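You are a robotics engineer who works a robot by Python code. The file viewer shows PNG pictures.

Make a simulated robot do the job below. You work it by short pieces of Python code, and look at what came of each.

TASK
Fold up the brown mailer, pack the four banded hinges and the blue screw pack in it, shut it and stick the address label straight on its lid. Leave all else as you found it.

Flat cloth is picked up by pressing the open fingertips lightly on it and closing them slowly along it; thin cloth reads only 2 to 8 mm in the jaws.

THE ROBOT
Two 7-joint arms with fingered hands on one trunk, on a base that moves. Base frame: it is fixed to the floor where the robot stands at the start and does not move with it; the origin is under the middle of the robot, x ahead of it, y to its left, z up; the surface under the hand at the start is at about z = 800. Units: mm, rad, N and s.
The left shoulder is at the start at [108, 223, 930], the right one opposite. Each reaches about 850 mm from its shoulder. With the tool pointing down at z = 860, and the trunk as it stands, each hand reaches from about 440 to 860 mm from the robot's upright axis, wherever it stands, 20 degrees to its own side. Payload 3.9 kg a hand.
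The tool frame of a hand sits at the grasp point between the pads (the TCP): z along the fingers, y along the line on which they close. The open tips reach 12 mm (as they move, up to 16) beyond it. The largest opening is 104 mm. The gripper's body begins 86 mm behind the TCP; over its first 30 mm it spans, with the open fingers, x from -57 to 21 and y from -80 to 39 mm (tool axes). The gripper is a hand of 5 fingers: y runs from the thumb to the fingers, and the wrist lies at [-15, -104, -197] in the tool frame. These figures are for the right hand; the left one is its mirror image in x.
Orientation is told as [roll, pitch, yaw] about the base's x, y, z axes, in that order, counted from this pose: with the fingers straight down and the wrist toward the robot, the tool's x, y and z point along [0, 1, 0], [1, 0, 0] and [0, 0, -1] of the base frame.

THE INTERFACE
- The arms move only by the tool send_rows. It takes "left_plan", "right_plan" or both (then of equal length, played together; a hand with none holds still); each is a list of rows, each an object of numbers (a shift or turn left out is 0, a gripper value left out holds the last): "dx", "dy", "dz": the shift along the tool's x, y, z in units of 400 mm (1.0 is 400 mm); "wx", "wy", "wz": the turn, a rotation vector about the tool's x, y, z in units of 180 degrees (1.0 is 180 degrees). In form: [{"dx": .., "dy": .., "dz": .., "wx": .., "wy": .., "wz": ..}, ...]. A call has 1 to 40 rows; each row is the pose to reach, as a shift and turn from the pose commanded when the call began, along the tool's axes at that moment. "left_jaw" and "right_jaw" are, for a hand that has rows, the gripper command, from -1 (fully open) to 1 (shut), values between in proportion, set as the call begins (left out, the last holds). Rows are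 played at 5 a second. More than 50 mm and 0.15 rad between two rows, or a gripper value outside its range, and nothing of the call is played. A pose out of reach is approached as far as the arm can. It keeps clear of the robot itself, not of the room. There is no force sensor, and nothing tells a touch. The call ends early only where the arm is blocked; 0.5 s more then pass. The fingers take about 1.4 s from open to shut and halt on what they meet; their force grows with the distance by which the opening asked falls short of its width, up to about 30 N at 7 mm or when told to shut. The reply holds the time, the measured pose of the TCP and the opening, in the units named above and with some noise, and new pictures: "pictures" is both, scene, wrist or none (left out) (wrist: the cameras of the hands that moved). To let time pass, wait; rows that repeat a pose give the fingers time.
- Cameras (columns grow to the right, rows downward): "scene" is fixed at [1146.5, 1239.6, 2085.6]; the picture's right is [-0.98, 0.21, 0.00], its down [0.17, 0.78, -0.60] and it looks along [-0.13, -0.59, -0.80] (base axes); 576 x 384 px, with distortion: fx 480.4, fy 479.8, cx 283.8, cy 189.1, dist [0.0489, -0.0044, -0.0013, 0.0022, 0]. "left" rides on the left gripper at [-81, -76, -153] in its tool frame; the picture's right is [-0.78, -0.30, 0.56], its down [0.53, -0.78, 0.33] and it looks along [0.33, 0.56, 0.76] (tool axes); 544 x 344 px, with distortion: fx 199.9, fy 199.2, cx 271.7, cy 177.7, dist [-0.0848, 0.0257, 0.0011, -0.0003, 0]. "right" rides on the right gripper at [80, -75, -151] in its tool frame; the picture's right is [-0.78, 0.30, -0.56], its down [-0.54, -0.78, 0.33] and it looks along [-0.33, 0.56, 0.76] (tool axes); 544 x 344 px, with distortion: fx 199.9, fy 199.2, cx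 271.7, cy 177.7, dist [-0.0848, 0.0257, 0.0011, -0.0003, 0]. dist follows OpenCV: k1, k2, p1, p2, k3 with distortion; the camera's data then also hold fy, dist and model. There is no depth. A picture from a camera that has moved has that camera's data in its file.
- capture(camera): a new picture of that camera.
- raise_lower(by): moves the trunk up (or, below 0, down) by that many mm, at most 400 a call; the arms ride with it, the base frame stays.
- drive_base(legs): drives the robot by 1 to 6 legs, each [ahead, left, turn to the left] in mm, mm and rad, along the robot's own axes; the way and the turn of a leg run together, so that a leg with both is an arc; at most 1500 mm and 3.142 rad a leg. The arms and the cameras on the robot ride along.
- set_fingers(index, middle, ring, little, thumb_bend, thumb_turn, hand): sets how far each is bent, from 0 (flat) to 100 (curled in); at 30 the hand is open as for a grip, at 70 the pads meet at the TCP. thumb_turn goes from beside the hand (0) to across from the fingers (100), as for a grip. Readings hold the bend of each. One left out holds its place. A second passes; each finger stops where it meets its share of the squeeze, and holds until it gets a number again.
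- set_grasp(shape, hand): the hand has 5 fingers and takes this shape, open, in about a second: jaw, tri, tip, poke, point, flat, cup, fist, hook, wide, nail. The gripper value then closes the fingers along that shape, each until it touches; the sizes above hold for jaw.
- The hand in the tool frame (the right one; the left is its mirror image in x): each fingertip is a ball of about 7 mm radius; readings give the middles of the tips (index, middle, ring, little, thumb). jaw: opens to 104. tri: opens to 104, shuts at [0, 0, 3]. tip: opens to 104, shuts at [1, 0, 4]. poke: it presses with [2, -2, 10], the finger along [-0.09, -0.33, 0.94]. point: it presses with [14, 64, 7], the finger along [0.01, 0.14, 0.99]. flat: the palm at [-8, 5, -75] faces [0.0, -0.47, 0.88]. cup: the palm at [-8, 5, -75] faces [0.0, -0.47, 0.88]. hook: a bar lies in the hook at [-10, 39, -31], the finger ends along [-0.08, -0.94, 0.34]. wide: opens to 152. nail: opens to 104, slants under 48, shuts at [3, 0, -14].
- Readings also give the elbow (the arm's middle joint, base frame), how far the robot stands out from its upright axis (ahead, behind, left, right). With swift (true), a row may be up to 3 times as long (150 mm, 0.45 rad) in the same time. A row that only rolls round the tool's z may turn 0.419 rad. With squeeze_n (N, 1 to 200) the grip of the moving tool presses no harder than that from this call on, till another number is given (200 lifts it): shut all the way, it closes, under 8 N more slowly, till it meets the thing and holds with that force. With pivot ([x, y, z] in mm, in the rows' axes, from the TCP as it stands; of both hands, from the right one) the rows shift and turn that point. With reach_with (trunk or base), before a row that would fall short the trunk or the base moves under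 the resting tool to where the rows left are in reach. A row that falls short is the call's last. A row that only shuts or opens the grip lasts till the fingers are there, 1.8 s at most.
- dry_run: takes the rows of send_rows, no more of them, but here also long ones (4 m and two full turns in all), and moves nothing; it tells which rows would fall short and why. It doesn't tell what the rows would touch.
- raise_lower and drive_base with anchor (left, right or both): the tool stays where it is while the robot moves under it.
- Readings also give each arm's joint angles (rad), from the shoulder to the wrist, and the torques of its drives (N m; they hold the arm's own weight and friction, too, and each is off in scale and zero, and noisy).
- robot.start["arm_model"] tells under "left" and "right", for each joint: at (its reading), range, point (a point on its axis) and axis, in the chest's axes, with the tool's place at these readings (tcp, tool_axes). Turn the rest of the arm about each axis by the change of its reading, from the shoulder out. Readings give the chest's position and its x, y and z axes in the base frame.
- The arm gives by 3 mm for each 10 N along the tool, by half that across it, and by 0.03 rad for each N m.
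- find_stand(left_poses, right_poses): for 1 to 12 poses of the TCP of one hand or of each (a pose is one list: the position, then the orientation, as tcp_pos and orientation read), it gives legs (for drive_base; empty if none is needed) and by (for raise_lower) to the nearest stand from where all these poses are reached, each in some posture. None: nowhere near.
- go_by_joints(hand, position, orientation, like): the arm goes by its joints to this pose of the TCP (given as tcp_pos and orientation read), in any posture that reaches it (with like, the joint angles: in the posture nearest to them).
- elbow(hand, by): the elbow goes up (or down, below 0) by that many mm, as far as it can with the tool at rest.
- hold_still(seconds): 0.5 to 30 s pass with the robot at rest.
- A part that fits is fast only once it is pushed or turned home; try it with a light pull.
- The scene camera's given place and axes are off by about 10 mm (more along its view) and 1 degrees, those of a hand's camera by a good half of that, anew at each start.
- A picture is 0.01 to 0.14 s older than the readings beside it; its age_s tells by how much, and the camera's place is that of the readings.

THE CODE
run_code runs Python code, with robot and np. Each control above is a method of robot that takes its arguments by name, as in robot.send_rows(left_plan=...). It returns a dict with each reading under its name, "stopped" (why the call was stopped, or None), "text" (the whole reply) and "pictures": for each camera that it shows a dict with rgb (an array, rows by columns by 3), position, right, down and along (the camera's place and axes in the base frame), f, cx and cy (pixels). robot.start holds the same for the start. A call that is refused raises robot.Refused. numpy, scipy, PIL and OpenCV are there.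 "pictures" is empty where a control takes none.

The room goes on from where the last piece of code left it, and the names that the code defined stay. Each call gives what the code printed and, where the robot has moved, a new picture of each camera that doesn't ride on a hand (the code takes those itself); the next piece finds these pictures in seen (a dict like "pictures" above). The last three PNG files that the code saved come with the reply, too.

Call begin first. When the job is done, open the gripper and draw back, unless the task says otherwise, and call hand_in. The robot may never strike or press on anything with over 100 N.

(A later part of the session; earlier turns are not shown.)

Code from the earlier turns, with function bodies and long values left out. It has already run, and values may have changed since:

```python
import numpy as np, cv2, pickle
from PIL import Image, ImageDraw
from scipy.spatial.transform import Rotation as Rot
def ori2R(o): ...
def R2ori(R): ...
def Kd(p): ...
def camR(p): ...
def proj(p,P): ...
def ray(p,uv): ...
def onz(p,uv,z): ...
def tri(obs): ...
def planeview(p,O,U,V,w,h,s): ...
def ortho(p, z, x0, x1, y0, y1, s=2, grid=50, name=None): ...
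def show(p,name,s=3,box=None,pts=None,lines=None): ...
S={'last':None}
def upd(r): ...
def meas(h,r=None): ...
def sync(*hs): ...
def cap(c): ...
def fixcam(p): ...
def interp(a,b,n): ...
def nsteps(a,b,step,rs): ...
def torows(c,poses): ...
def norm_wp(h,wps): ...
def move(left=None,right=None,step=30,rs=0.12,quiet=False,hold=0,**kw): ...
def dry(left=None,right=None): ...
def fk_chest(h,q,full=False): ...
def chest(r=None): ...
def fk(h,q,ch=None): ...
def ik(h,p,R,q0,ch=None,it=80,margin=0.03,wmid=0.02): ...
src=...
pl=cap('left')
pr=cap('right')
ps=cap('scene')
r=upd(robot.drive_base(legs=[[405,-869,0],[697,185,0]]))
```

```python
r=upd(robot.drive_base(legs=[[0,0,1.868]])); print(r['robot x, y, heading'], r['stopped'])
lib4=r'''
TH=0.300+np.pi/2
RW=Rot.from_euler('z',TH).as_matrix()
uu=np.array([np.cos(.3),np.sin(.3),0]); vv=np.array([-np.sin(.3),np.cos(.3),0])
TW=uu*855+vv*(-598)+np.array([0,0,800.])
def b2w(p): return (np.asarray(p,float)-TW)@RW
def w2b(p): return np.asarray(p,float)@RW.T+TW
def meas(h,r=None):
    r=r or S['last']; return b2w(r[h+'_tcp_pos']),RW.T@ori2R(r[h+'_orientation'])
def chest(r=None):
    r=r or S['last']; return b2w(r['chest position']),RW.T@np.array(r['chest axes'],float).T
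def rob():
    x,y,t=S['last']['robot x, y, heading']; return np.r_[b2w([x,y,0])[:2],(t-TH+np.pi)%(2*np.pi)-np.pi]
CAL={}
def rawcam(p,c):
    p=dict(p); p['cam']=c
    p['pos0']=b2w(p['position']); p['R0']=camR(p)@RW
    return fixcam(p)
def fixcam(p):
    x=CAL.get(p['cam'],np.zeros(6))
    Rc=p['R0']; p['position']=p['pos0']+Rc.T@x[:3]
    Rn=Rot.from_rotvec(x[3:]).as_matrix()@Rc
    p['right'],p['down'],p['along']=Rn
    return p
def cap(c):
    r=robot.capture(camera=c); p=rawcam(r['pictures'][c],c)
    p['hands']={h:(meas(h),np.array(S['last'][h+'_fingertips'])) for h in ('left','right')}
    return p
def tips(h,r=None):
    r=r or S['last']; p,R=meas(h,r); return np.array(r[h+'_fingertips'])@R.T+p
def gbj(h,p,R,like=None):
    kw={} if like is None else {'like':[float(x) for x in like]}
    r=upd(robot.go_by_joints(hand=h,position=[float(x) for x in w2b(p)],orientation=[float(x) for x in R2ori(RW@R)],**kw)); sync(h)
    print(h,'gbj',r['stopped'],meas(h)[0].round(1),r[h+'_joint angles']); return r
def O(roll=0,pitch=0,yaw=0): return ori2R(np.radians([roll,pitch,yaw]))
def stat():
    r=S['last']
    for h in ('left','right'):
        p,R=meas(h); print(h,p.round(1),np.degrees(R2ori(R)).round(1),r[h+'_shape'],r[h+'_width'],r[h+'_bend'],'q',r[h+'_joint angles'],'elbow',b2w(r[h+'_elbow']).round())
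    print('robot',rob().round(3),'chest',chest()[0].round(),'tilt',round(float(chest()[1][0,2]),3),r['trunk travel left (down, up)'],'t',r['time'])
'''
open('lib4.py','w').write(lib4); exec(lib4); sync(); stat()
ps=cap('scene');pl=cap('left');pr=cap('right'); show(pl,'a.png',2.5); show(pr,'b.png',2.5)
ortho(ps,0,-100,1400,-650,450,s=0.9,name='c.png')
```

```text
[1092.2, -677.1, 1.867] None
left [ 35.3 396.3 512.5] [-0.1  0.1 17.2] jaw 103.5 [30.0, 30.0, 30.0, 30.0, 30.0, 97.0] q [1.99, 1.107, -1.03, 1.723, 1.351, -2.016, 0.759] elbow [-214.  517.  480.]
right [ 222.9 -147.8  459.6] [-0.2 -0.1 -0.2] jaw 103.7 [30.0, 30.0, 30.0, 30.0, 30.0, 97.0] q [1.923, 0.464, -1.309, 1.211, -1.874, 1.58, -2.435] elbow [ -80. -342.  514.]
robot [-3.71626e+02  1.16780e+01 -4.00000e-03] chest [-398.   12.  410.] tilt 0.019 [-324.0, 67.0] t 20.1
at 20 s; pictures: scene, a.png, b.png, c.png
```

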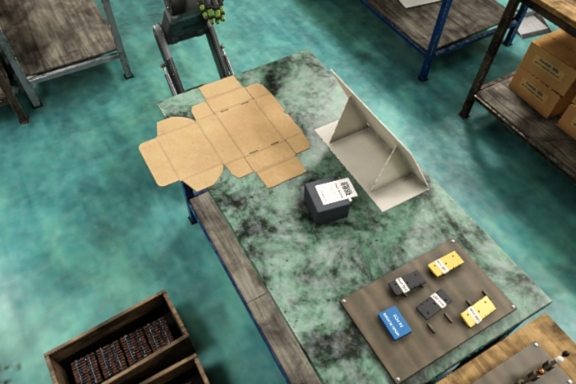

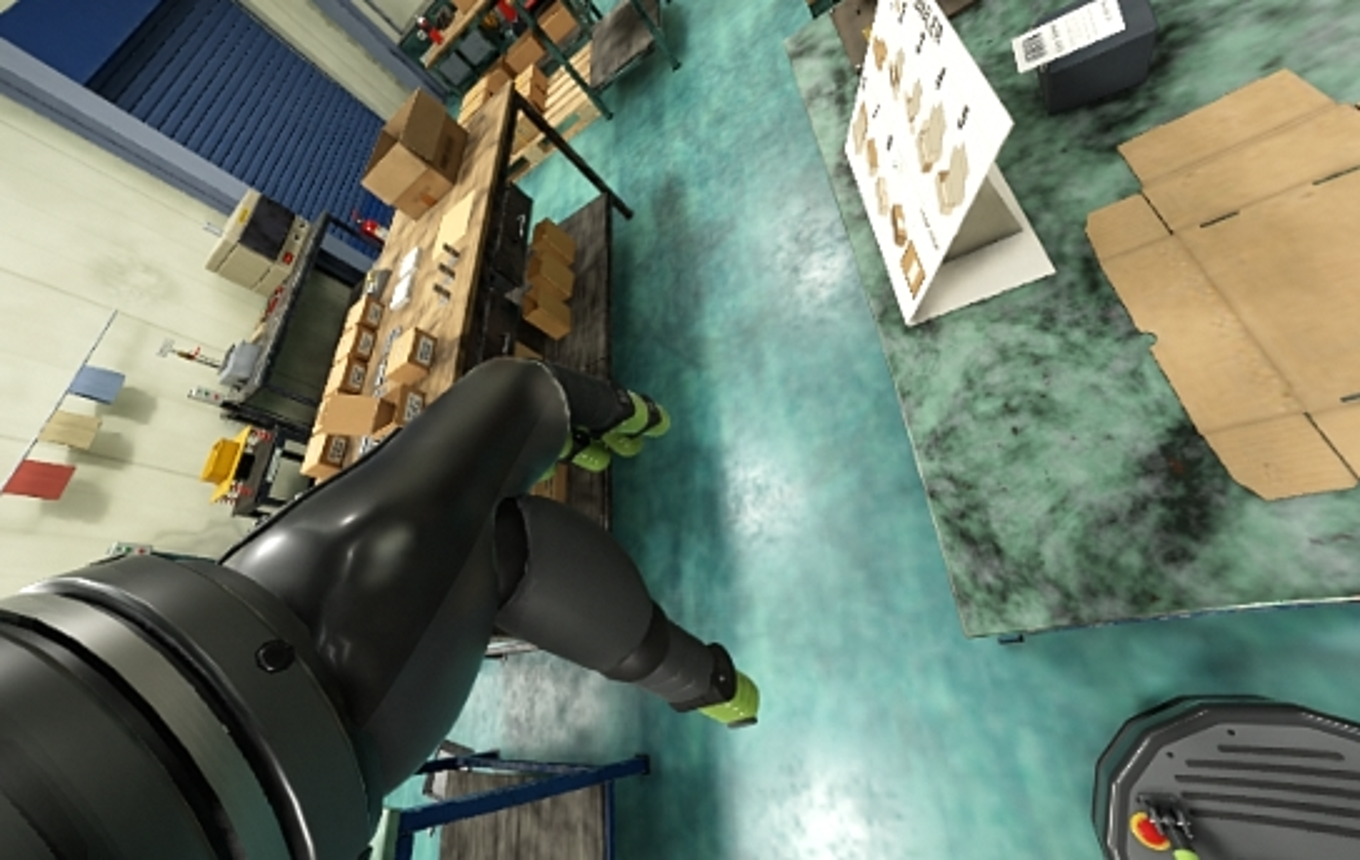

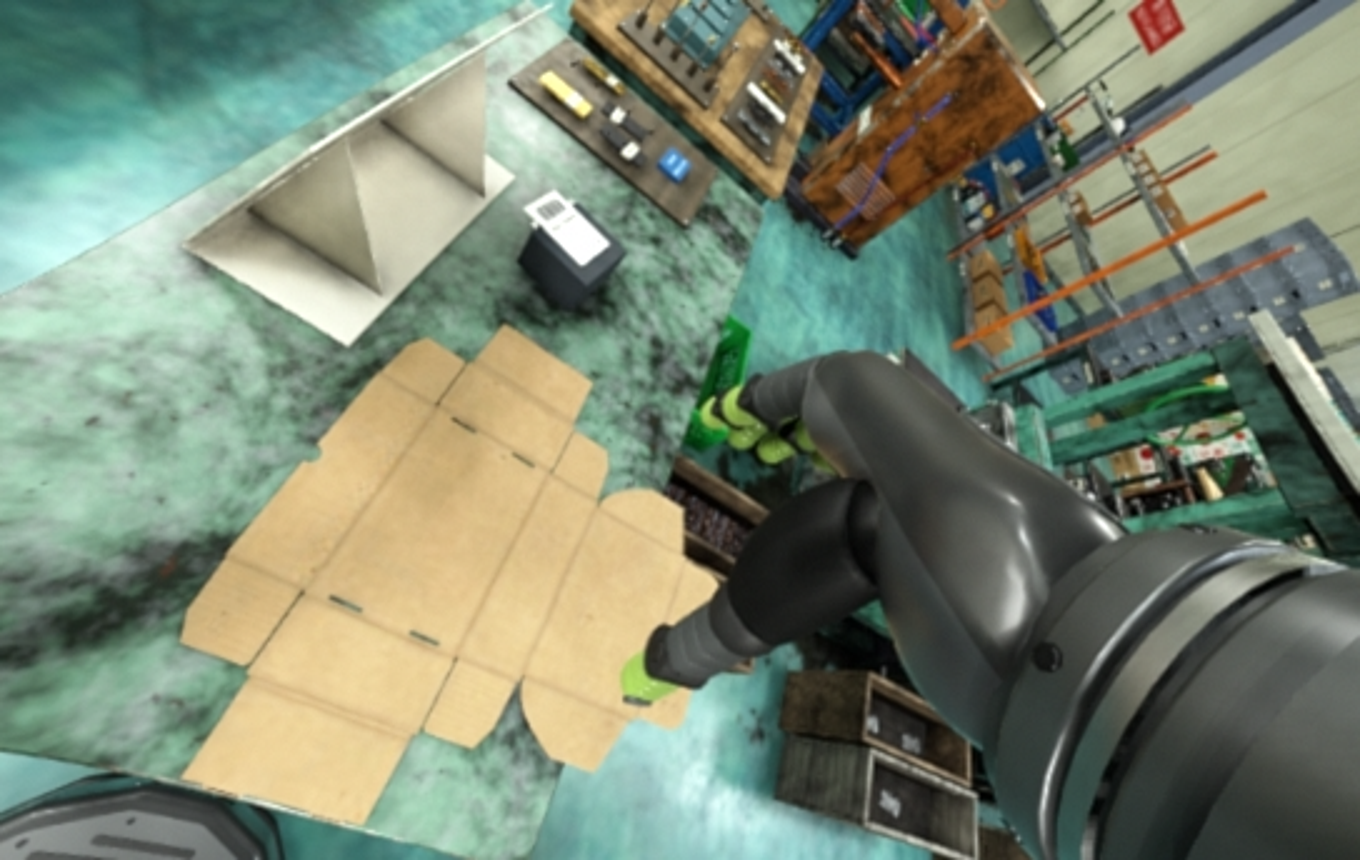

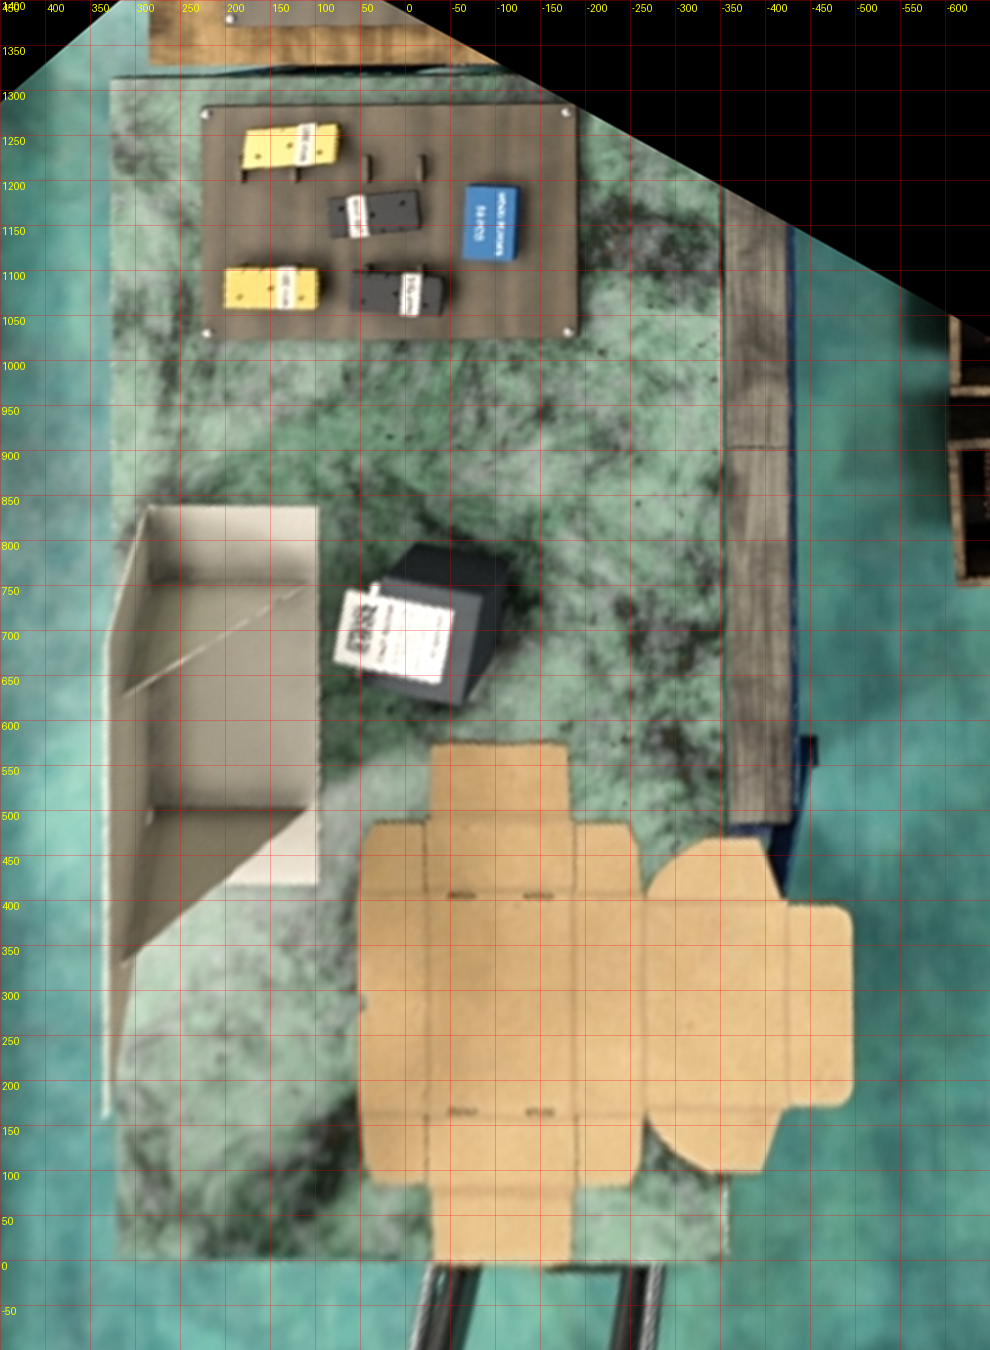

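```python
r=upd(robot.raise_lower(by=-100)); sync(); stat()
cal=[ps,pl,pr]
PL=[([150,220,330],O(0,0,-20)),([230,150,220],O(0,-15,0)),([160,200,160],O(0,-10,-45)),([200,130,130],O(10,-20,10)),([260,120,300],O(-15,0,-30))]
PR=[([200,-200,300],O(0,0,20)),([230,-200,200],O(0,-15,-10)),([160,-250,150],O(0,-10,40)),([150,-150,120],O(-10,-20,-20)),([280,-220,260],O(15,0,30))]
for l,rr in zip(PL,PR):
    move(left=l,right=rr,step=40,hold=2)
    cal+= [cap('left'),cap('right')]
cal.append(cap('scene'))
ims=[np.array(ortho(p,0,-50,700,-450,400,s=0.45,grid=0)) for p in cal[3:]]+[np.array(ortho(cal[1],0,-50,700,-450,400,s=0.45,grid=0))]
Image.fromarray(np.vstack([np.hstack(ims[i:i+4]) for i in (0,4,8)])).save('a.png')
stat()
```

```text
left [ 35.  394.7 414.3] [-0.1 -0.1 17.1] jaw 103.5 [30.0, 30.0, 30.0, 30.0, 30.0, 97.0] q [2.213, 1.157, -1.147, 1.77, 1.44, -2.014, 0.792] elbow [-208.  525.  386.]
right [ 223.2 -147.6  360.8] [-0.3 -0.1 -0.4] jaw 103.7 [30.0, 30.0, 30.0, 30.0, 30.0, 97.0] q [2.053, 0.513, -1.337, 1.319, -1.827, 1.607, -2.368] elbow [ -65. -356.  416.]
robot [-3.7153e+02  1.1649e+01 -4.0000e-03] chest [-373.   11.  306.] tilt 0.105 [-224.0, 167.0] t 21.9
left at [149.9 222.2 328.3] err [-0.1  2.2 -1.7] rot 0.003 w 103.5 t 24.6
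right at [ 198.9 -200.3  298.9] err [-1.1 -0.3 -1.1] rot 0.003 w 103.7 t 24.6
left at [231.4 153.6 218.1] err [ 1.4  3.6 -1.9] rot 0.005 w 103.5 t 26.5
right at [ 230.7 -200.9  198.7] err [ 0.7 -0.9 -1.3] rot 0.005 w 103.9 t 26.5
STOPPED None [('right hand out of reach, approached as far as the arm can', 'row 8 (row 8: joint 7 at its end (1 is at the shoulder); short by 12.0 mm and 0.122 rad)')]
left at [159.8 201.  158.6] err [-0.2  1.  -1.4] rot 0.004 w 103.5 t 28.7
right at [ 168.3 -242.6  156.2] err [8.3 7.4 6.2] rot 0.112 w 103.9 t 28.7
left at [200.5 131.1 129.3] err [ 0.5  1.1 -0.7] rot 0.004 w 103.5 t 31.4
right at [ 149.7 -149.2  117.9] err [-0.3  0.8 -2.1] rot 0.007 w 103.9 t 31.4
STOPPED None [('right hand out of reach, approached as far as the arm can', 'row 9 (row 9: joint 7 at its end (1 is at the shoulder); short by 7.0 mm and 0.035 rad)')]
left at [253.4 121.6 281.9] err [ -6.6   1.6 -18.1] rot 0.096 w 103.5 t 33.8
right at [ 262.9 -210.9  239.6] err [-17.1   9.1 -20.4] rot 0.146 w 103.9 t 33.8
left [253.4 121.6 281.9] [-11.9  -1.3 -25.7] jaw 103.5 [30.0, 30.0, 30.0, 30.0, 30.0, 97.0] q [1.756, 0.522, -1.138, 1.229, 1.477, -1.344, 0.325] elbow [-44. 379. 336.]
right [ 262.9 -210.9  239.6] [10.7 -1.3 23. ] jaw 103.9 [30.0, 30.0, 30.0, 30.0, 30.0, 97.0] q [1.852, 0.738, -1.461, 1.22, -1.422, 1.147, -3.002] elbow [ -87. -418.  352.]
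robot [-3.71721e+02  1.17080e+01 -4.00000e-03] chest [-373.   10.  307.] tilt 0.104 [-224.0, 167.0] t 33.8
at 34 s; pictures: scene, a.png
```

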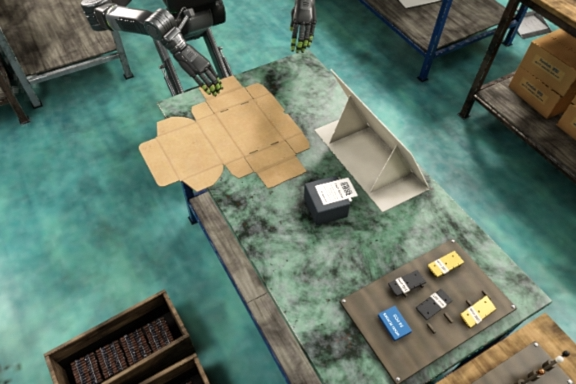

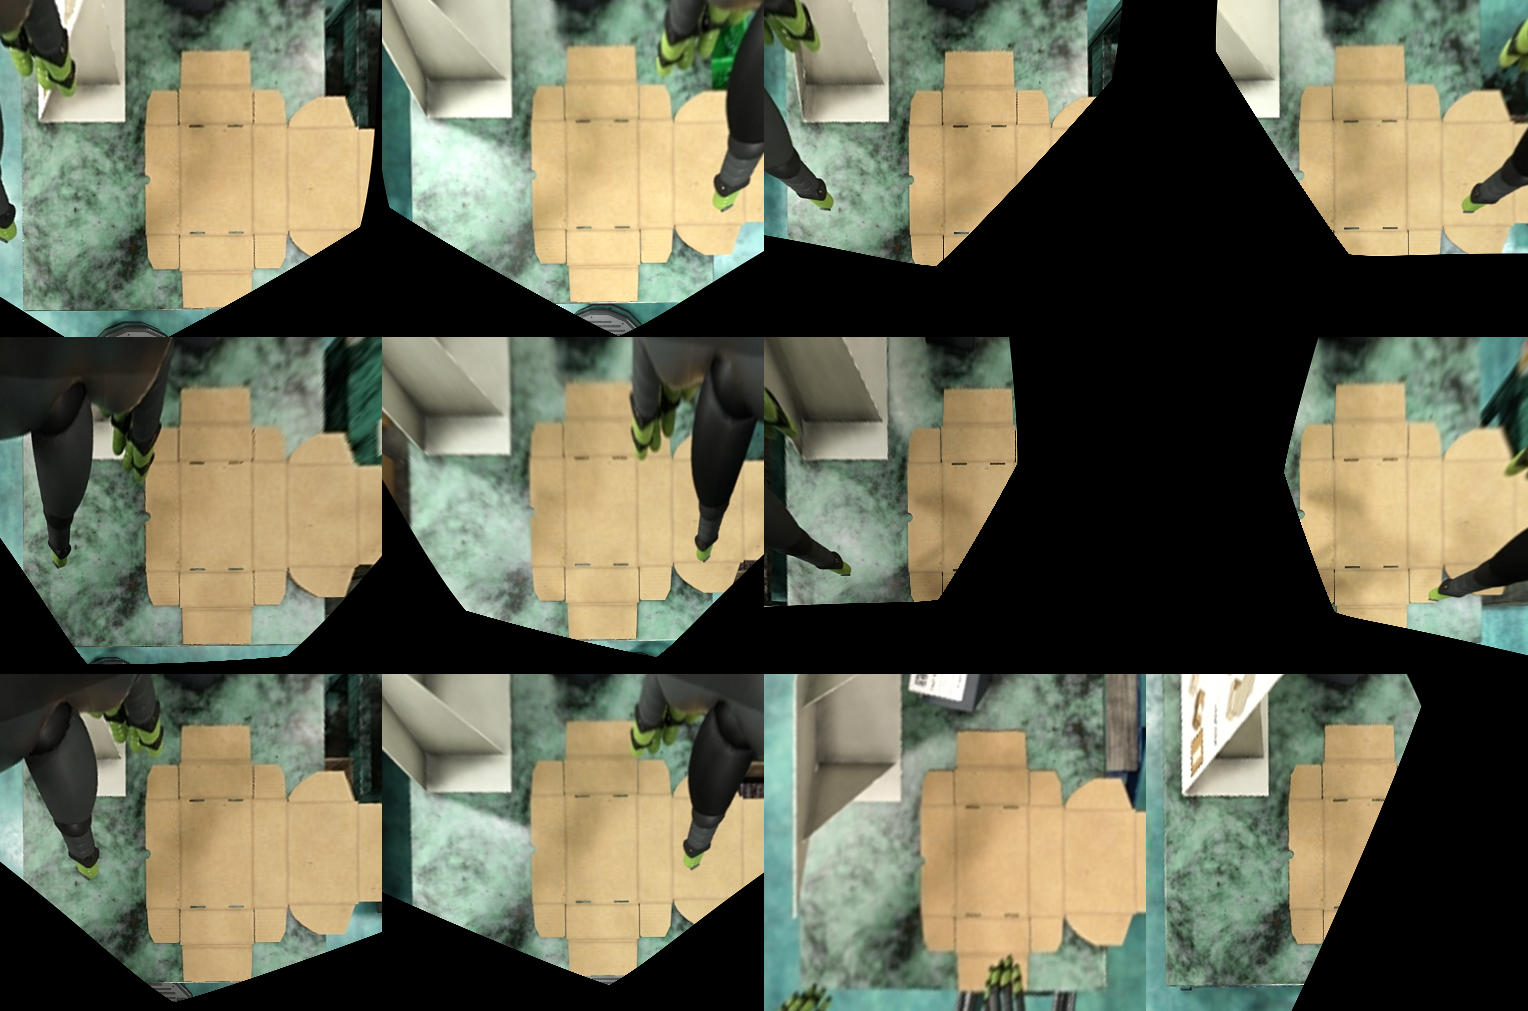

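```python
from scipy.optimize import least_squares
X0,X1,Y0,Y1=-40,1000,-400,380
def og(p,z=0):
    im=planeview(p,[X1,Y1,z],[0,-1,0],[-1,0,0],Y1-Y0,X1-X0,1)
    g=cv2.cvtColor(im,cv2.COLOR_RGB2GRAY).astype(np.float32); valid=(im.sum(2)>0)
    return cv2.GaussianBlur(g,(0,0),1.5)-cv2.GaussianBlur(g,(0,0),10),valid
def tablept(x,y,m=26):
    if not(m<x<980 and -340+m<y<325-m): return False
    if 410-m<x<850+m and y>95-m: return False
    if 610-m<x<810+m and -130-m<y<90+m: return False
    if 80-m<x<500+m and y<70+m: return False
    if x<590+m and -190-m<y<-10+m: return False
    return True
def matches(cal,z0,sr=25):
    G=[og(p,z0) for p in cal]; M=[];h=22
    cand=[(x,y) for x in range(20,980,22) for y in range(-330,320,22) if tablept(x,y)]
    for i in range(len(cal)):
        for j in range(i+1,len(cal)):
            if cal[i]['cam']=='scene' and cal[j]['cam']=='scene': continue
            for x,y in cand:
                r0,c0=X1-x,Y1-y
                if r0-h-sr<0 or c0-h-sr<0: continue
                if not G[i][1][r0-h-8:r0+h+8,c0-h-8:c0+h+8].all() or not G[j][1][r0-h-sr:r0+h+sr,c0-h-sr:c0+h+sr].all(): continue
                T=G[i][0][r0-h:r0+h+1,c0-h:c0+h+1]; I=G[j][0][r0-h-sr:r0+h+sr+1,c0-h-sr:c0+h+sr+1]
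                if T.std()<2 or I.shape!=(2*(h+sr)+1,)*2: continue
                C=cv2.matchTemplate(I,T,cv2.TM_CCOEFF_NORMED); _,mx,_,(cx,cy)=cv2.minMaxLoc(C)
                if mx<0.82 or min(cx,cy)==0 or max(cx,cy)==2*sr: continue
                dx=.5*(C[cy,cx-1]-C[cy,cx+1])/(C[cy,cx-1]-2*mx+C[cy,cx+1]); dy=.5*(C[cy-1,cx]-C[cy+1,cx])/(C[cy-1,cx]-2*mx+C[cy+1,cx])
                M.append((i,j,*proj(cal[i],[x,y,z0]),*proj(cal[j],[x-(cy+dy-sr),y-(cx+dx-sr),z0])))
    return np.array(M)
def solve(cal,M,x0):
    I=M[:,0].astype(int);J=M[:,1].astype(int)
    def res(x):
        CAL['left']=x[0:6];CAL['right']=x[6:12];CAL['scene']=x[12:18]
        A=np.zeros((len(M),3));B=A.copy()
        for k,p in enumerate(cal):
            fixcam(p)
            if (I==k).any(): A[I==k]=onz(p,M[I==k,2:4],x[18])
            if (J==k).any(): B[J==k]=onz(p,M[J==k,4:6],x[18])
        pri=np.r_[x[0:3]/4,x[3:6]/.01,x[6:9]/4,x[9:12]/.01,x[12:15]/12,x[15:18]/.02]*3
        return np.r_[(A-B)[:,:2].ravel(),pri]
    s=least_squares(res,x0,loss='soft_l1',f_scale=1.0,x_scale=np.r_[[1,1,1,.002,.002,.002]*3,1]); rr=res(s.x)
    print('n',len(M),'med',np.median(np.abs(rr)),'x',s.x.round(4)); return s.x
xc=np.zeros(19)
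for it in range(2):
    M=matches(cal,xc[18],25 if it==0 else 8); xc=solve(cal,M,xc)
```

```text
n 7567 med 0.9451785972438671 x [-2.35320e+00 -3.98110e+00 -8.73130e+00 -2.70000e-03 -6.00000e-03
 -4.90000e-03 -3.80610e+00  9.65100e-01 -1.99504e+01  1.05000e-02
  2.00000e-04 -6.90000e-03 -3.88990e+00  8.58700e+00 -1.04331e+01
 -4.00000e-03 -1.63000e-02  1.60000e-03 -3.41400e-01]
n 10873 med 0.8250569991379848 x [-1.77370e+00 -3.22330e+00 -8.22830e+00 -2.90000e-03 -5.70000e-03
 -4.60000e-03 -3.85630e+00  1.41660e+00 -1.94292e+01  1.01000e-02
  1.00000e-03 -6.30000e-03 -3.47960e+00  8.46770e+00 -8.49820e+00
 -4.00000e-03 -1.61000e-02  2.90000e-03 -9.62600e-01]
at 34 s; pictures: none, as the robot has not moved
```

```python
def solve2(cal,M,x0,useF=True):
    I=M[:,0].astype(int);J=M[:,1].astype(int)
    for p in cal: p.setdefault('f0',(p['f'],p['fy']))
    def res(x):
        CAL['left']=x[0:6];CAL['right']=x[6:12];CAL['scene']=x[12:18]
        A=np.zeros((len(M),3));B=A.copy()
        for k,p in enumerate(cal):
            fixcam(p); q=dict(p)
            s=1+x[19+['left','right','scene'].index(p['cam'])]*useF
            q['f']=p['f']*s;q['fy']=p['fy']*s
            if p['cam']!='scene':
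                e=x[22+6*k:28+6*k]; q['position']=p['position']+e[:3]
                q['right'],q['down'],q['along']=Rot.from_rotvec(e[3:]).as_matrix()@camR(p)
            if (I==k).any(): A[I==k]=onz(q,M[I==k,2:4],x[18])
            if (J==k).any(): B[J==k]=onz(q,M[J==k,4:6],x[18])
        pri=np.r_[x[0:3]/[5,5,10],x[3:6]/.01,x[6:9]/[5,5,10],x[9:12]/.01,x[12:15]/[10,10,20],x[15:18]/.02,x[19:22]/.02,(x[22:].reshape(-1,6)/[.4,.4,.4,.0012,.0012,.0012]).ravel()]*2
        return np.r_[(A-B)[:,:2].ravel(),pri]
    s=least_squares(res,x0,loss='soft_l1',f_scale=1.0,x_scale=np.r_[[1,1,1,.002,.002,.002]*3,1,.002,.002,.002,[1,1,1,.002,.002,.002]*len(cal)],max_nfev=25); rr=res(s.x)
    print('n',len(M),'med',np.median(np.abs(rr)),'x',s.x[:22].round(4)); print(s.x[22:].reshape(-1,6).std(0)); return s.x
np.set_printoptions(suppress=True,linewidth=160)
x2=solve2(cal,M[::3],np.r_[xc,np.zeros(3+6*len(cal))],True)
x3=solve2(cal,M[::3],np.r_[xc,np.zeros(3+6*len(cal))],False)
for p,n in ((cal[3],'a.png'),(cal[4],'b.png')):
    (pp,R),ft=p['hands'][p['cam']]
    show(p,n,6,box=(190,120,360,310),pts=ft@R.T+pp)
```

```text
n 3625 med 0.1989877758535954 x [ -1.9247  -4.5078  -7.6814   0.0013  -0.0039  -0.0015  -2.7486   1.4267 -19.2228   0.0044   0.0043  -0.0029   4.5506   1.4389  17.9157  -0.0013  -0.013
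   0.007    1.0356  -0.0033   0.0017  -0.0147]
[0.33241707 0.3840766  0.46132112 0.00075576 0.0006805  0.00079555]
n 3625 med 0.20361819305981044 x [ -0.5356  -2.4906  -7.5712  -0.0017  -0.0039  -0.002   -4.4656   2.0491 -18.0715   0.0059   0.0027  -0.0039   3.1523   7.6199  -6.2023  -0.004   -0.0133
   0.0057  -0.9941  -0.       0.       0.    ]
[0.3738527  0.38882798 0.46856288 0.00070848 0.00085381 0.00073015]
at 34 s; pictures: a.png, b.png
```

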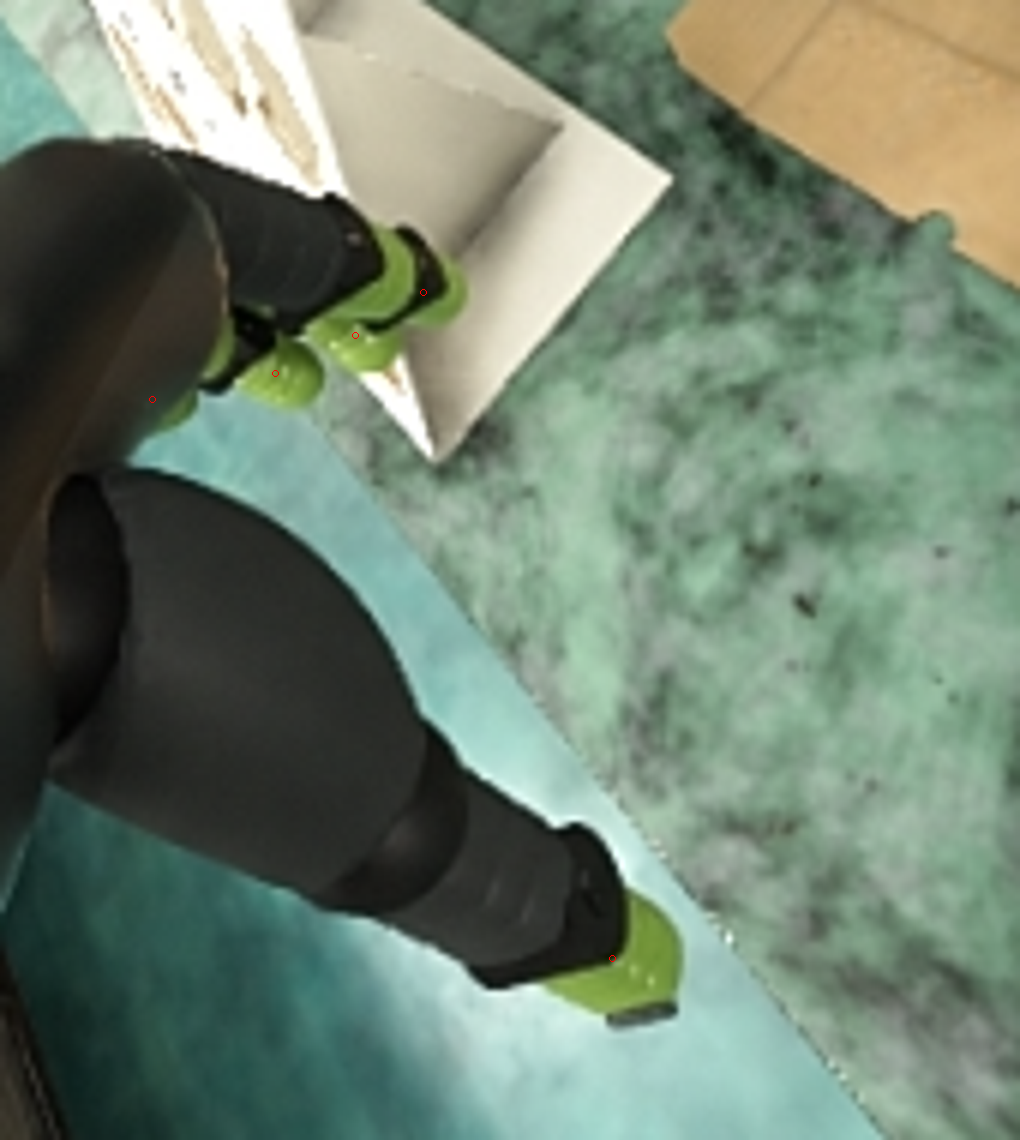

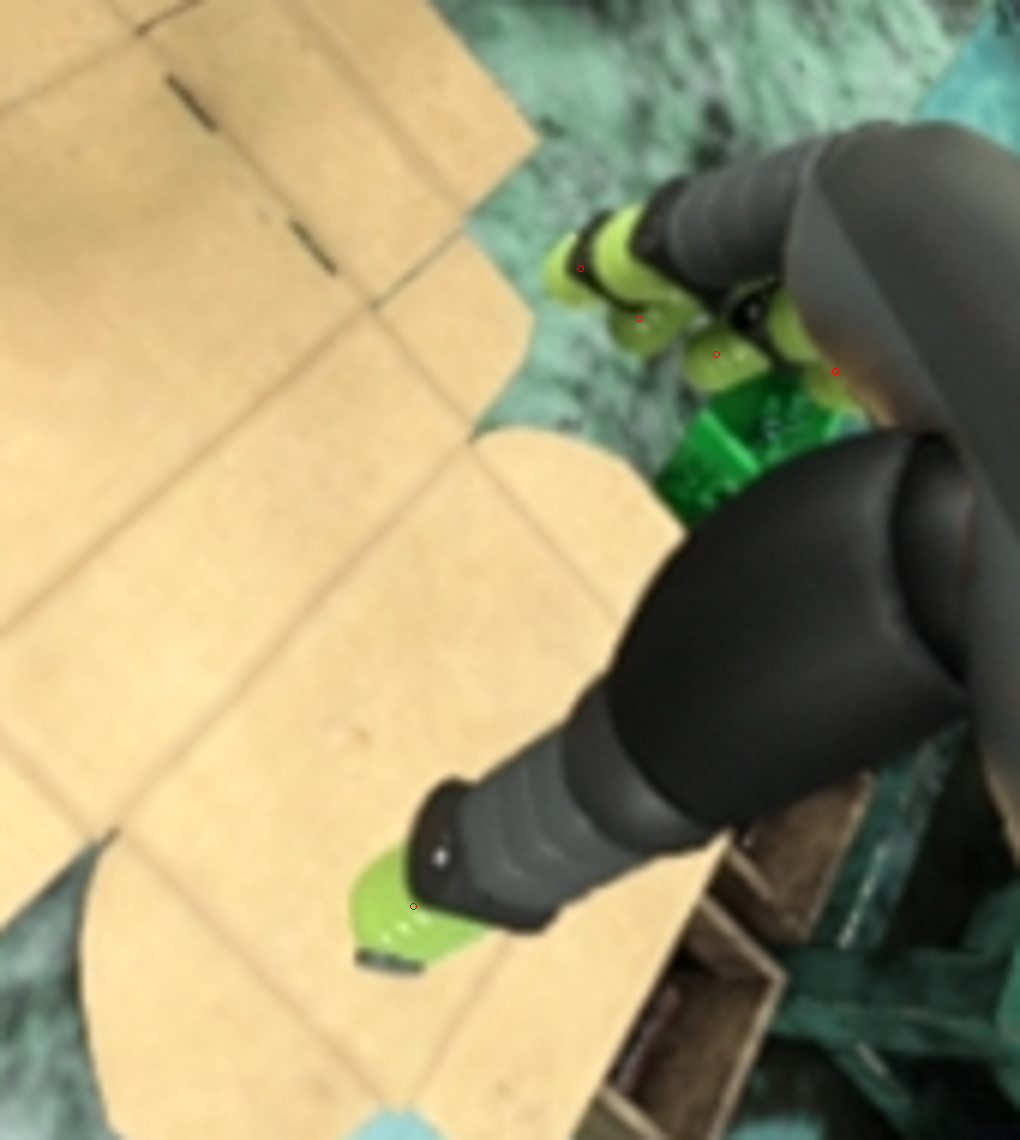

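```python
CAL['left']=x3[0:6].copy();CAL['right']=x3[6:12].copy();CAL['scene']=x3[12:18].copy()
for p in cal: fixcam(p)
def cap(c,n=3):
    L=[robot.capture(camera=c)['pictures'][c] for _ in range(n)]
    p=dict(L[-1]); p['rgb']=np.clip(np.mean([q['rgb'].astype(np.float32) for q in L],0)+.5,0,255).astype(np.uint8)
    for k in ('position','right','down','along'): p[k]=np.mean([q[k] for q in L],0)
    S['pstd']=np.std([q['position'] for q in L],0)
    p=rawcam(p,c); p['hands']={h:(meas(h),np.array(S['last'][h+'_fingertips'])) for h in ('left','right')}
    return p
move(left=([200,120,200],O(0,0,-25)),right=([200,-250,200],O(0,0,5)),step=40,hold=2)
pl=cap('left',5); print(S['pstd']); pr=cap('right',5)
ortho(pl,1,-20,600,-520,100,s=2,name='a.png'); ortho(pr,1,-20,600,-520,100,s=2,name='b.png'); show(pl,'c.png')
```

```text
left at [200.8 119.8 201. ] err [ 0.8 -0.2  1. ] rot 0.006 w 103.5 t 35.5
right at [ 199.8 -250.3  200.7] err [-0.2 -0.3  0.7] rot 0.007 w 103.9 t 35.5
[0. 0. 0.]
at 35 s; pictures: scene, a.png, b.png, c.png
```

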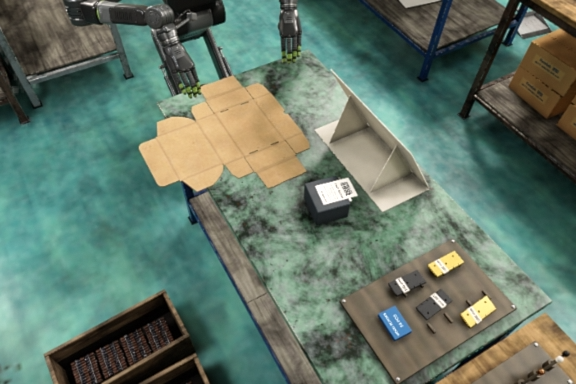

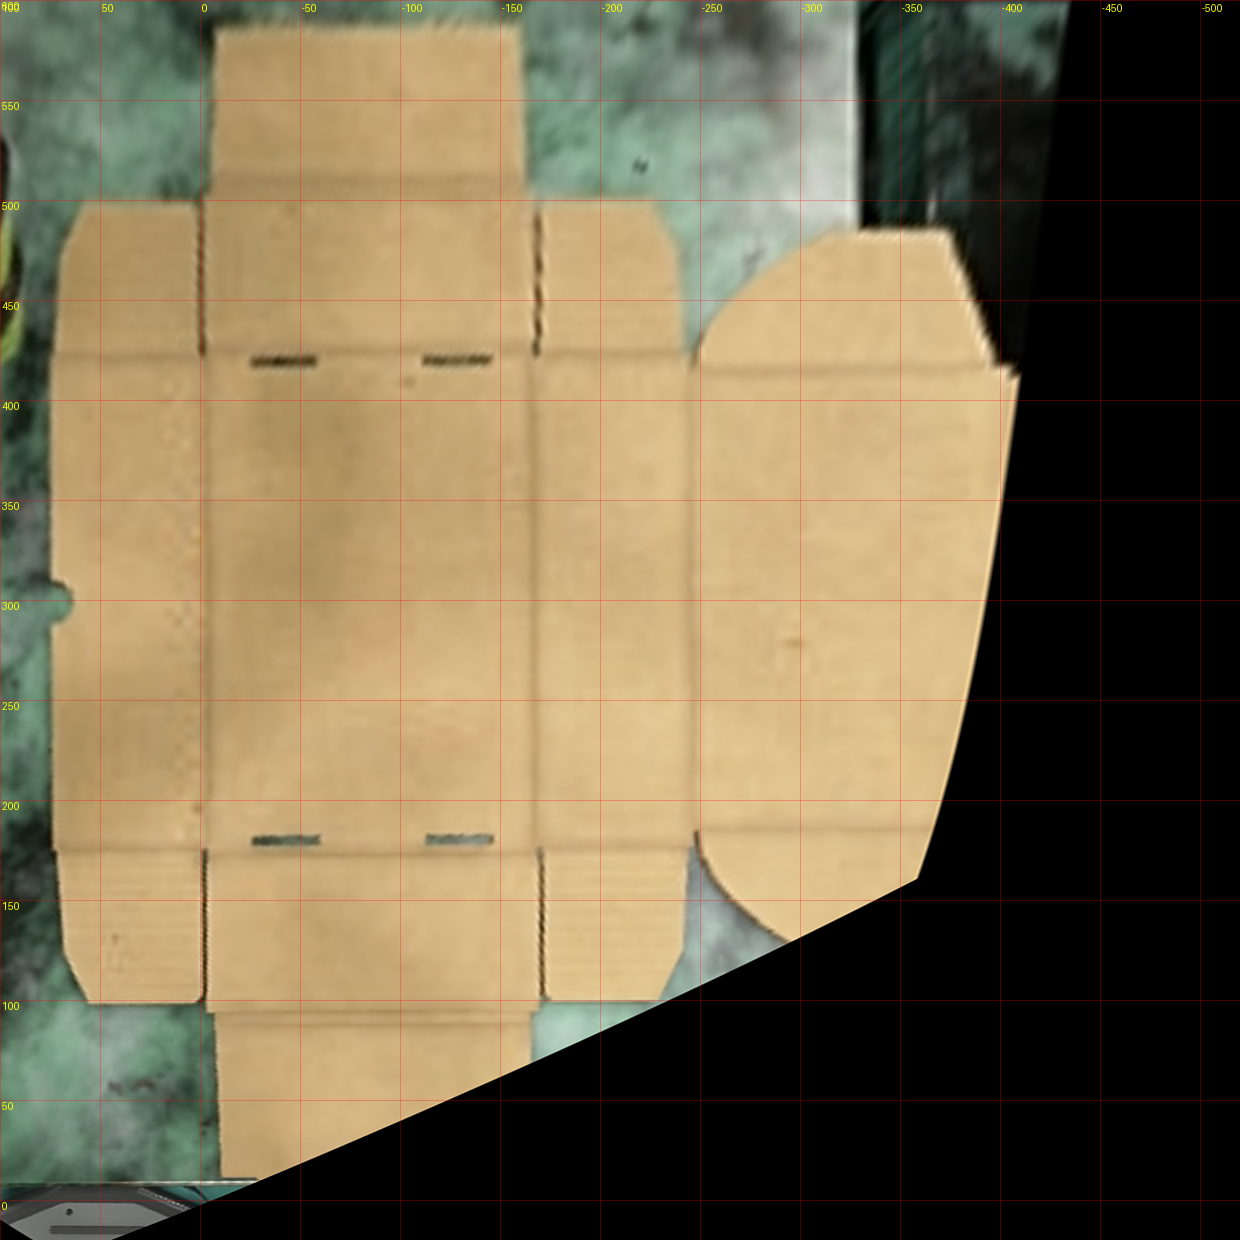

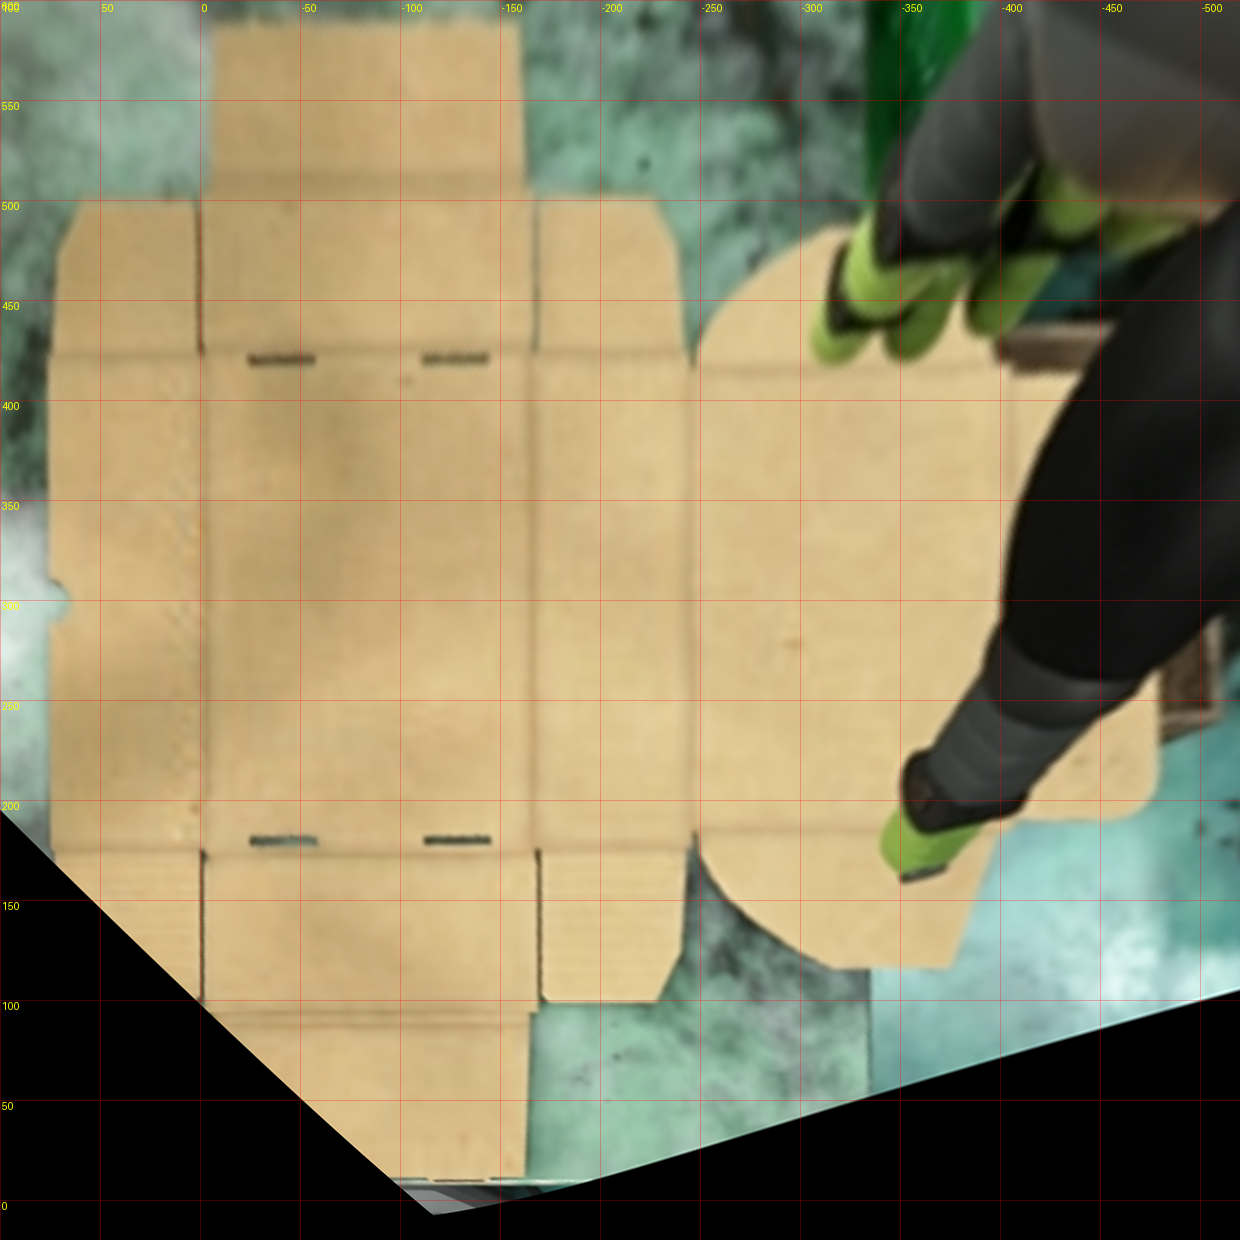

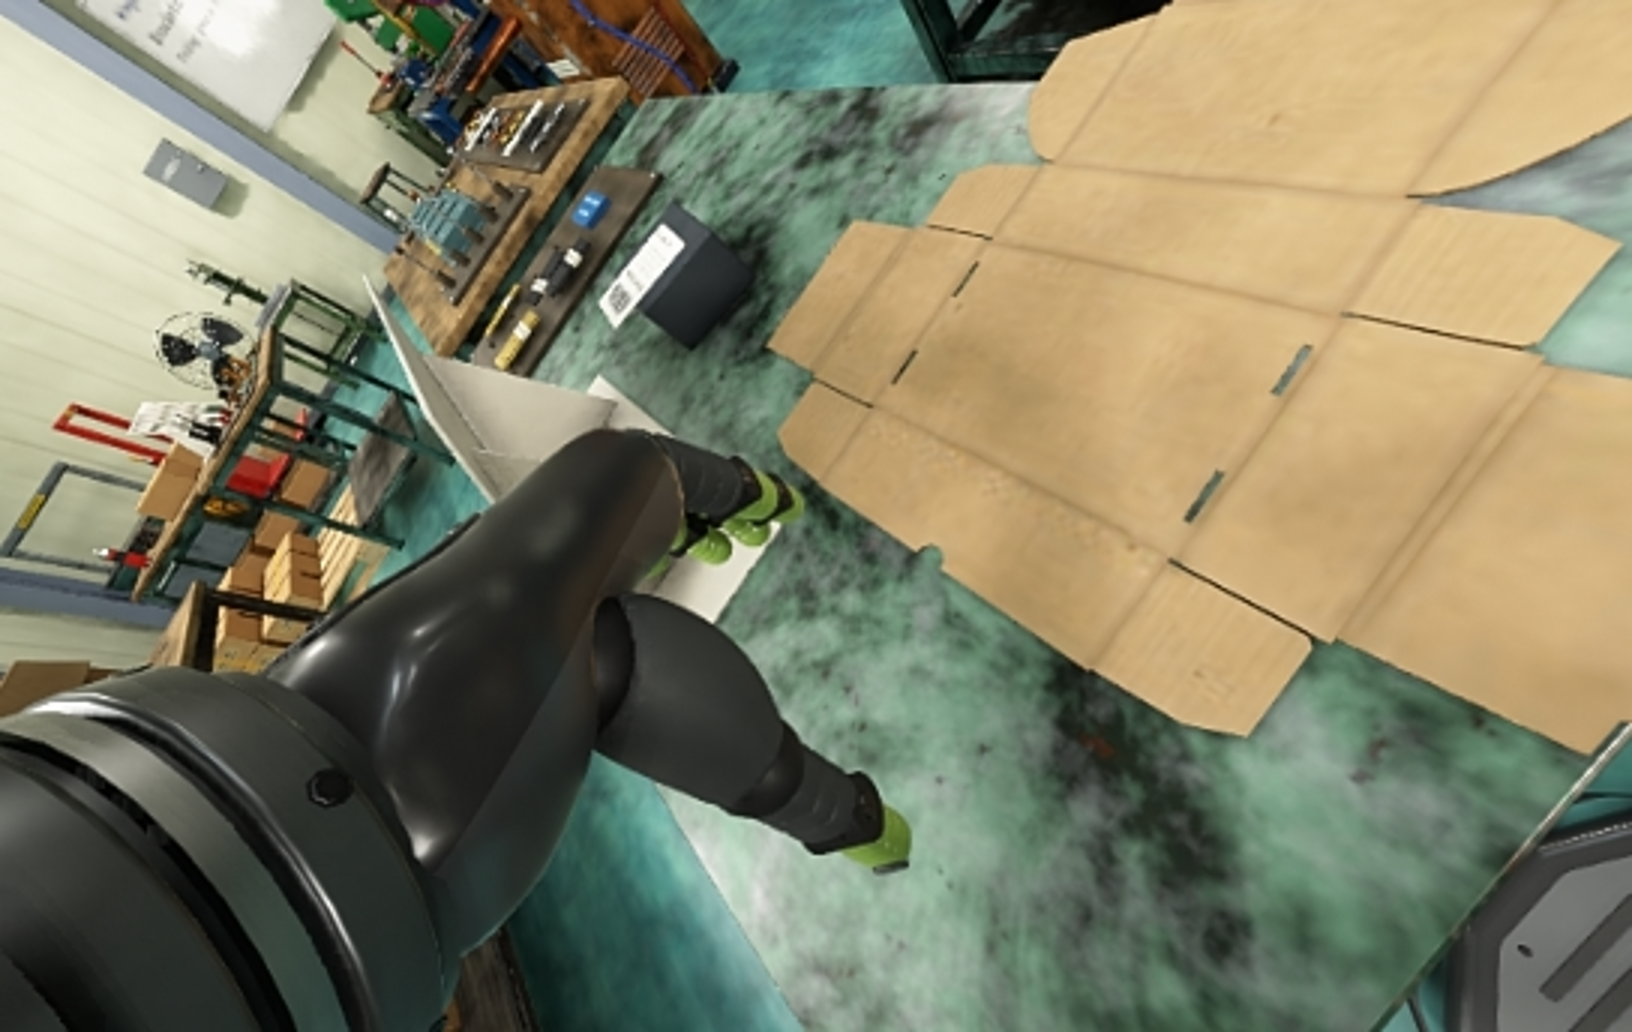

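```python
BL={'c':np.array([299.5,-85.]),'yaw':0}
seeds={'left':{'A':[1.8,.6,-1.1,1.3,1.5,-1.4,.6],'B':[1.8,.6,-1.1,1.3,-1.6,1.4,-2.5],'C':[1.8,.6,-1.1,1.3,-1.6,1.4,2.9]},
       'right':{'A':[1.8,.6,-1.1,1.3,1.4,-1.4,.6],'B':[1.8,.6,-1.1,1.3,-1.7,1.4,-2.5],'C':[1.8,.6,-1.1,1.3,-1.7,1.4,2.9]}}
for h,sg in (('left',1),('right',-1)):
  for sn in 'AB':
    print(h,sn)
    for pitch in (0,-30,-60,-90):
        row=''
        for yaw in (-45,0,30,60,90,120):
            q,e,er,pts=ik(h,np.array([130,sg*120,40.]),O(0,pitch,-sg*yaw),seeds[h][sn])
            row+=f' y{yaw}:'+('ok ' if e<2 and er<.02 else 'NO ')+str(q[4:].round(1))
        print(pitch,row)
```

```text
left A
0  y-45:ok [ 0.9 -1.8  2.1] y0:ok [ 0.7 -1.4  1.4] y30:ok [ 0.9 -1.1  0.7] y60:ok [ 1.4 -1.  -0.1] y90:ok [ 1.7 -1.3 -0.8] y120:ok [ 1.8 -1.6 -1.4]
-30  y-45:ok [ 0.9 -2.   2.5] y0:ok [-0.1 -1.5  1.5] y30:ok [ 0.2 -0.7  1. ] y60:ok [ 1.7 -0.5 -0.6] y90:ok [ 2.1 -1.2 -1.3] y120:ok [ 2.1 -1.8 -1.7]
-60  y-45:ok [-1.5 -1.7  1.3] y0:ok [-1.  -1.4  1.7] y30:ok [-1.  -0.1  1.5] y60:ok [0.8 0.7 0.3] y90:ok [ 2.3 -1.4 -1.6] y120:NO [ 2.8 -2.  -1.9]
-90  y-45:ok [-1.8 -1.8  1.6] y0:ok [-1.7 -1.4  2.1] y30:ok [-0.7  0.9  0.8] y60:ok [0.5 1.2 0.5] y90:ok [ 2.4 -1.8 -1.8] y120:NO [ 2.8 -2.  -1.7]
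left B
0  y-45:ok [-2.1  1.7 -0.9] y0:ok [-2.4  1.3 -1.7] y30:ok [-2.2  1.  -2.4] y60:NO [-1.7  0.5 -3. ] y90:NO [-1.9  0.1 -3. ] y120:NO [-2.8 -1.1 -2.2]
-30  y-45:ok [-2.2  1.9 -0.5] y0:NO [-2.8  1.4 -0.7] y30:ok [-2.8  0.7 -2.4] y60:ok [-2.3 -0.2 -2.5] y90:ok [-2.8 -0.9 -2.2] y120:NO [-1.3  2.  -3. ]
-60  y-45:NO [-2.1  2.  -0.4] y0:NO [-2.8  0.2 -3. ] y30:ok [-2.8  0.  -3. ] y60:ok [-2.4 -0.7 -2.8] y90:ok [-2.7 -1.3 -2.3] y120:NO [-1.1  2.  -3. ]
-90  y-45:NO [-2.1  2.  -0.5] y0:NO [-2.8 -0.8 -3. ] y30:NO [-2.8 -0.8 -3. ] y60:ok [-2.6 -1.2 -2.7] y90:ok [-2.6 -1.8 -2.2] y120:NO [-1.  2. -3.]
right A
0  y-45:ok [ 0.9 -1.8  2.1] y0:ok [ 0.7 -1.4  1.3] y30:ok [ 1.  -1.1  0.6] y60:ok [ 1.4 -1.  -0.2] y90:ok [ 1.7 -1.3 -0.9] y120:ok [ 1.8 -1.6 -1.4]
-30  y-45:ok [ 0.8 -2.   2.5] y0:ok [-0.1 -1.4  1.5] y30:ok [ 0.2 -0.6  1. ] y60:ok [ 1.8 -0.5 -0.7] y90:ok [ 2.1 -1.2 -1.3] y120:ok [ 2.1 -1.8 -1.7]
-60  y-45:ok [-1.5 -1.7  1.3] y0:ok [-1.  -1.3  1.7] y30:ok [-0.9 -0.   1.5] y60:ok [0.8 0.7 0.4] y90:ok [ 2.3 -1.5 -1.6] y120:NO [ 2.8 -2.  -1.9]
-90  y-45:ok [-1.8 -1.8  1.6] y0:ok [-1.7 -1.4  2.1] y30:ok [-0.8  1.   0.9] y60:ok [0.4 1.2 0.6] y90:ok [ 2.4 -1.9 -1.8] y120:NO [ 2.8 -2.  -1.7]
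right B
0  y-45:ok [-2.1  1.7 -1. ] y0:ok [-2.4  1.3 -1.8] y30:ok [-2.1  1.  -2.5] y60:NO [-1.7  0.5 -3. ] y90:NO [-1.9  0.1 -3. ] y120:NO [-2.8 -1.2 -2.2]
-30  y-45:ok [-2.2  1.9 -0.5] y0:NO [-2.8  1.4 -0.7] y30:ok [-2.8  0.7 -2.4] y60:ok [-2.4 -0.3 -2.5] y90:ok [-2.8 -0.9 -2.1] y120:NO [-2.8 -1.6 -2.2]
-60  y-45:NO [-2.1  2.  -0.4] y0:NO [-2.8  0.2 -3. ] y30:ok [-2.8  0.  -2.9] y60:ok [-2.4 -0.7 -2.7] y90:ok [-2.7 -1.4 -2.3] y120:NO [-1.1  2.  -3. ]
-90  y-45:NO [-2.   2.  -0.4] y0:NO [-2.8 -0.8 -3. ] y30:NO [-2.8 -0.8 -3. ] y60:ok [-2.6 -1.2 -2.6] y90:ok [-2.6 -1.8 -2.2] y120:NO [-1.  2. -3.]
at 35 s; pictures: none, as the robot has not moved
```

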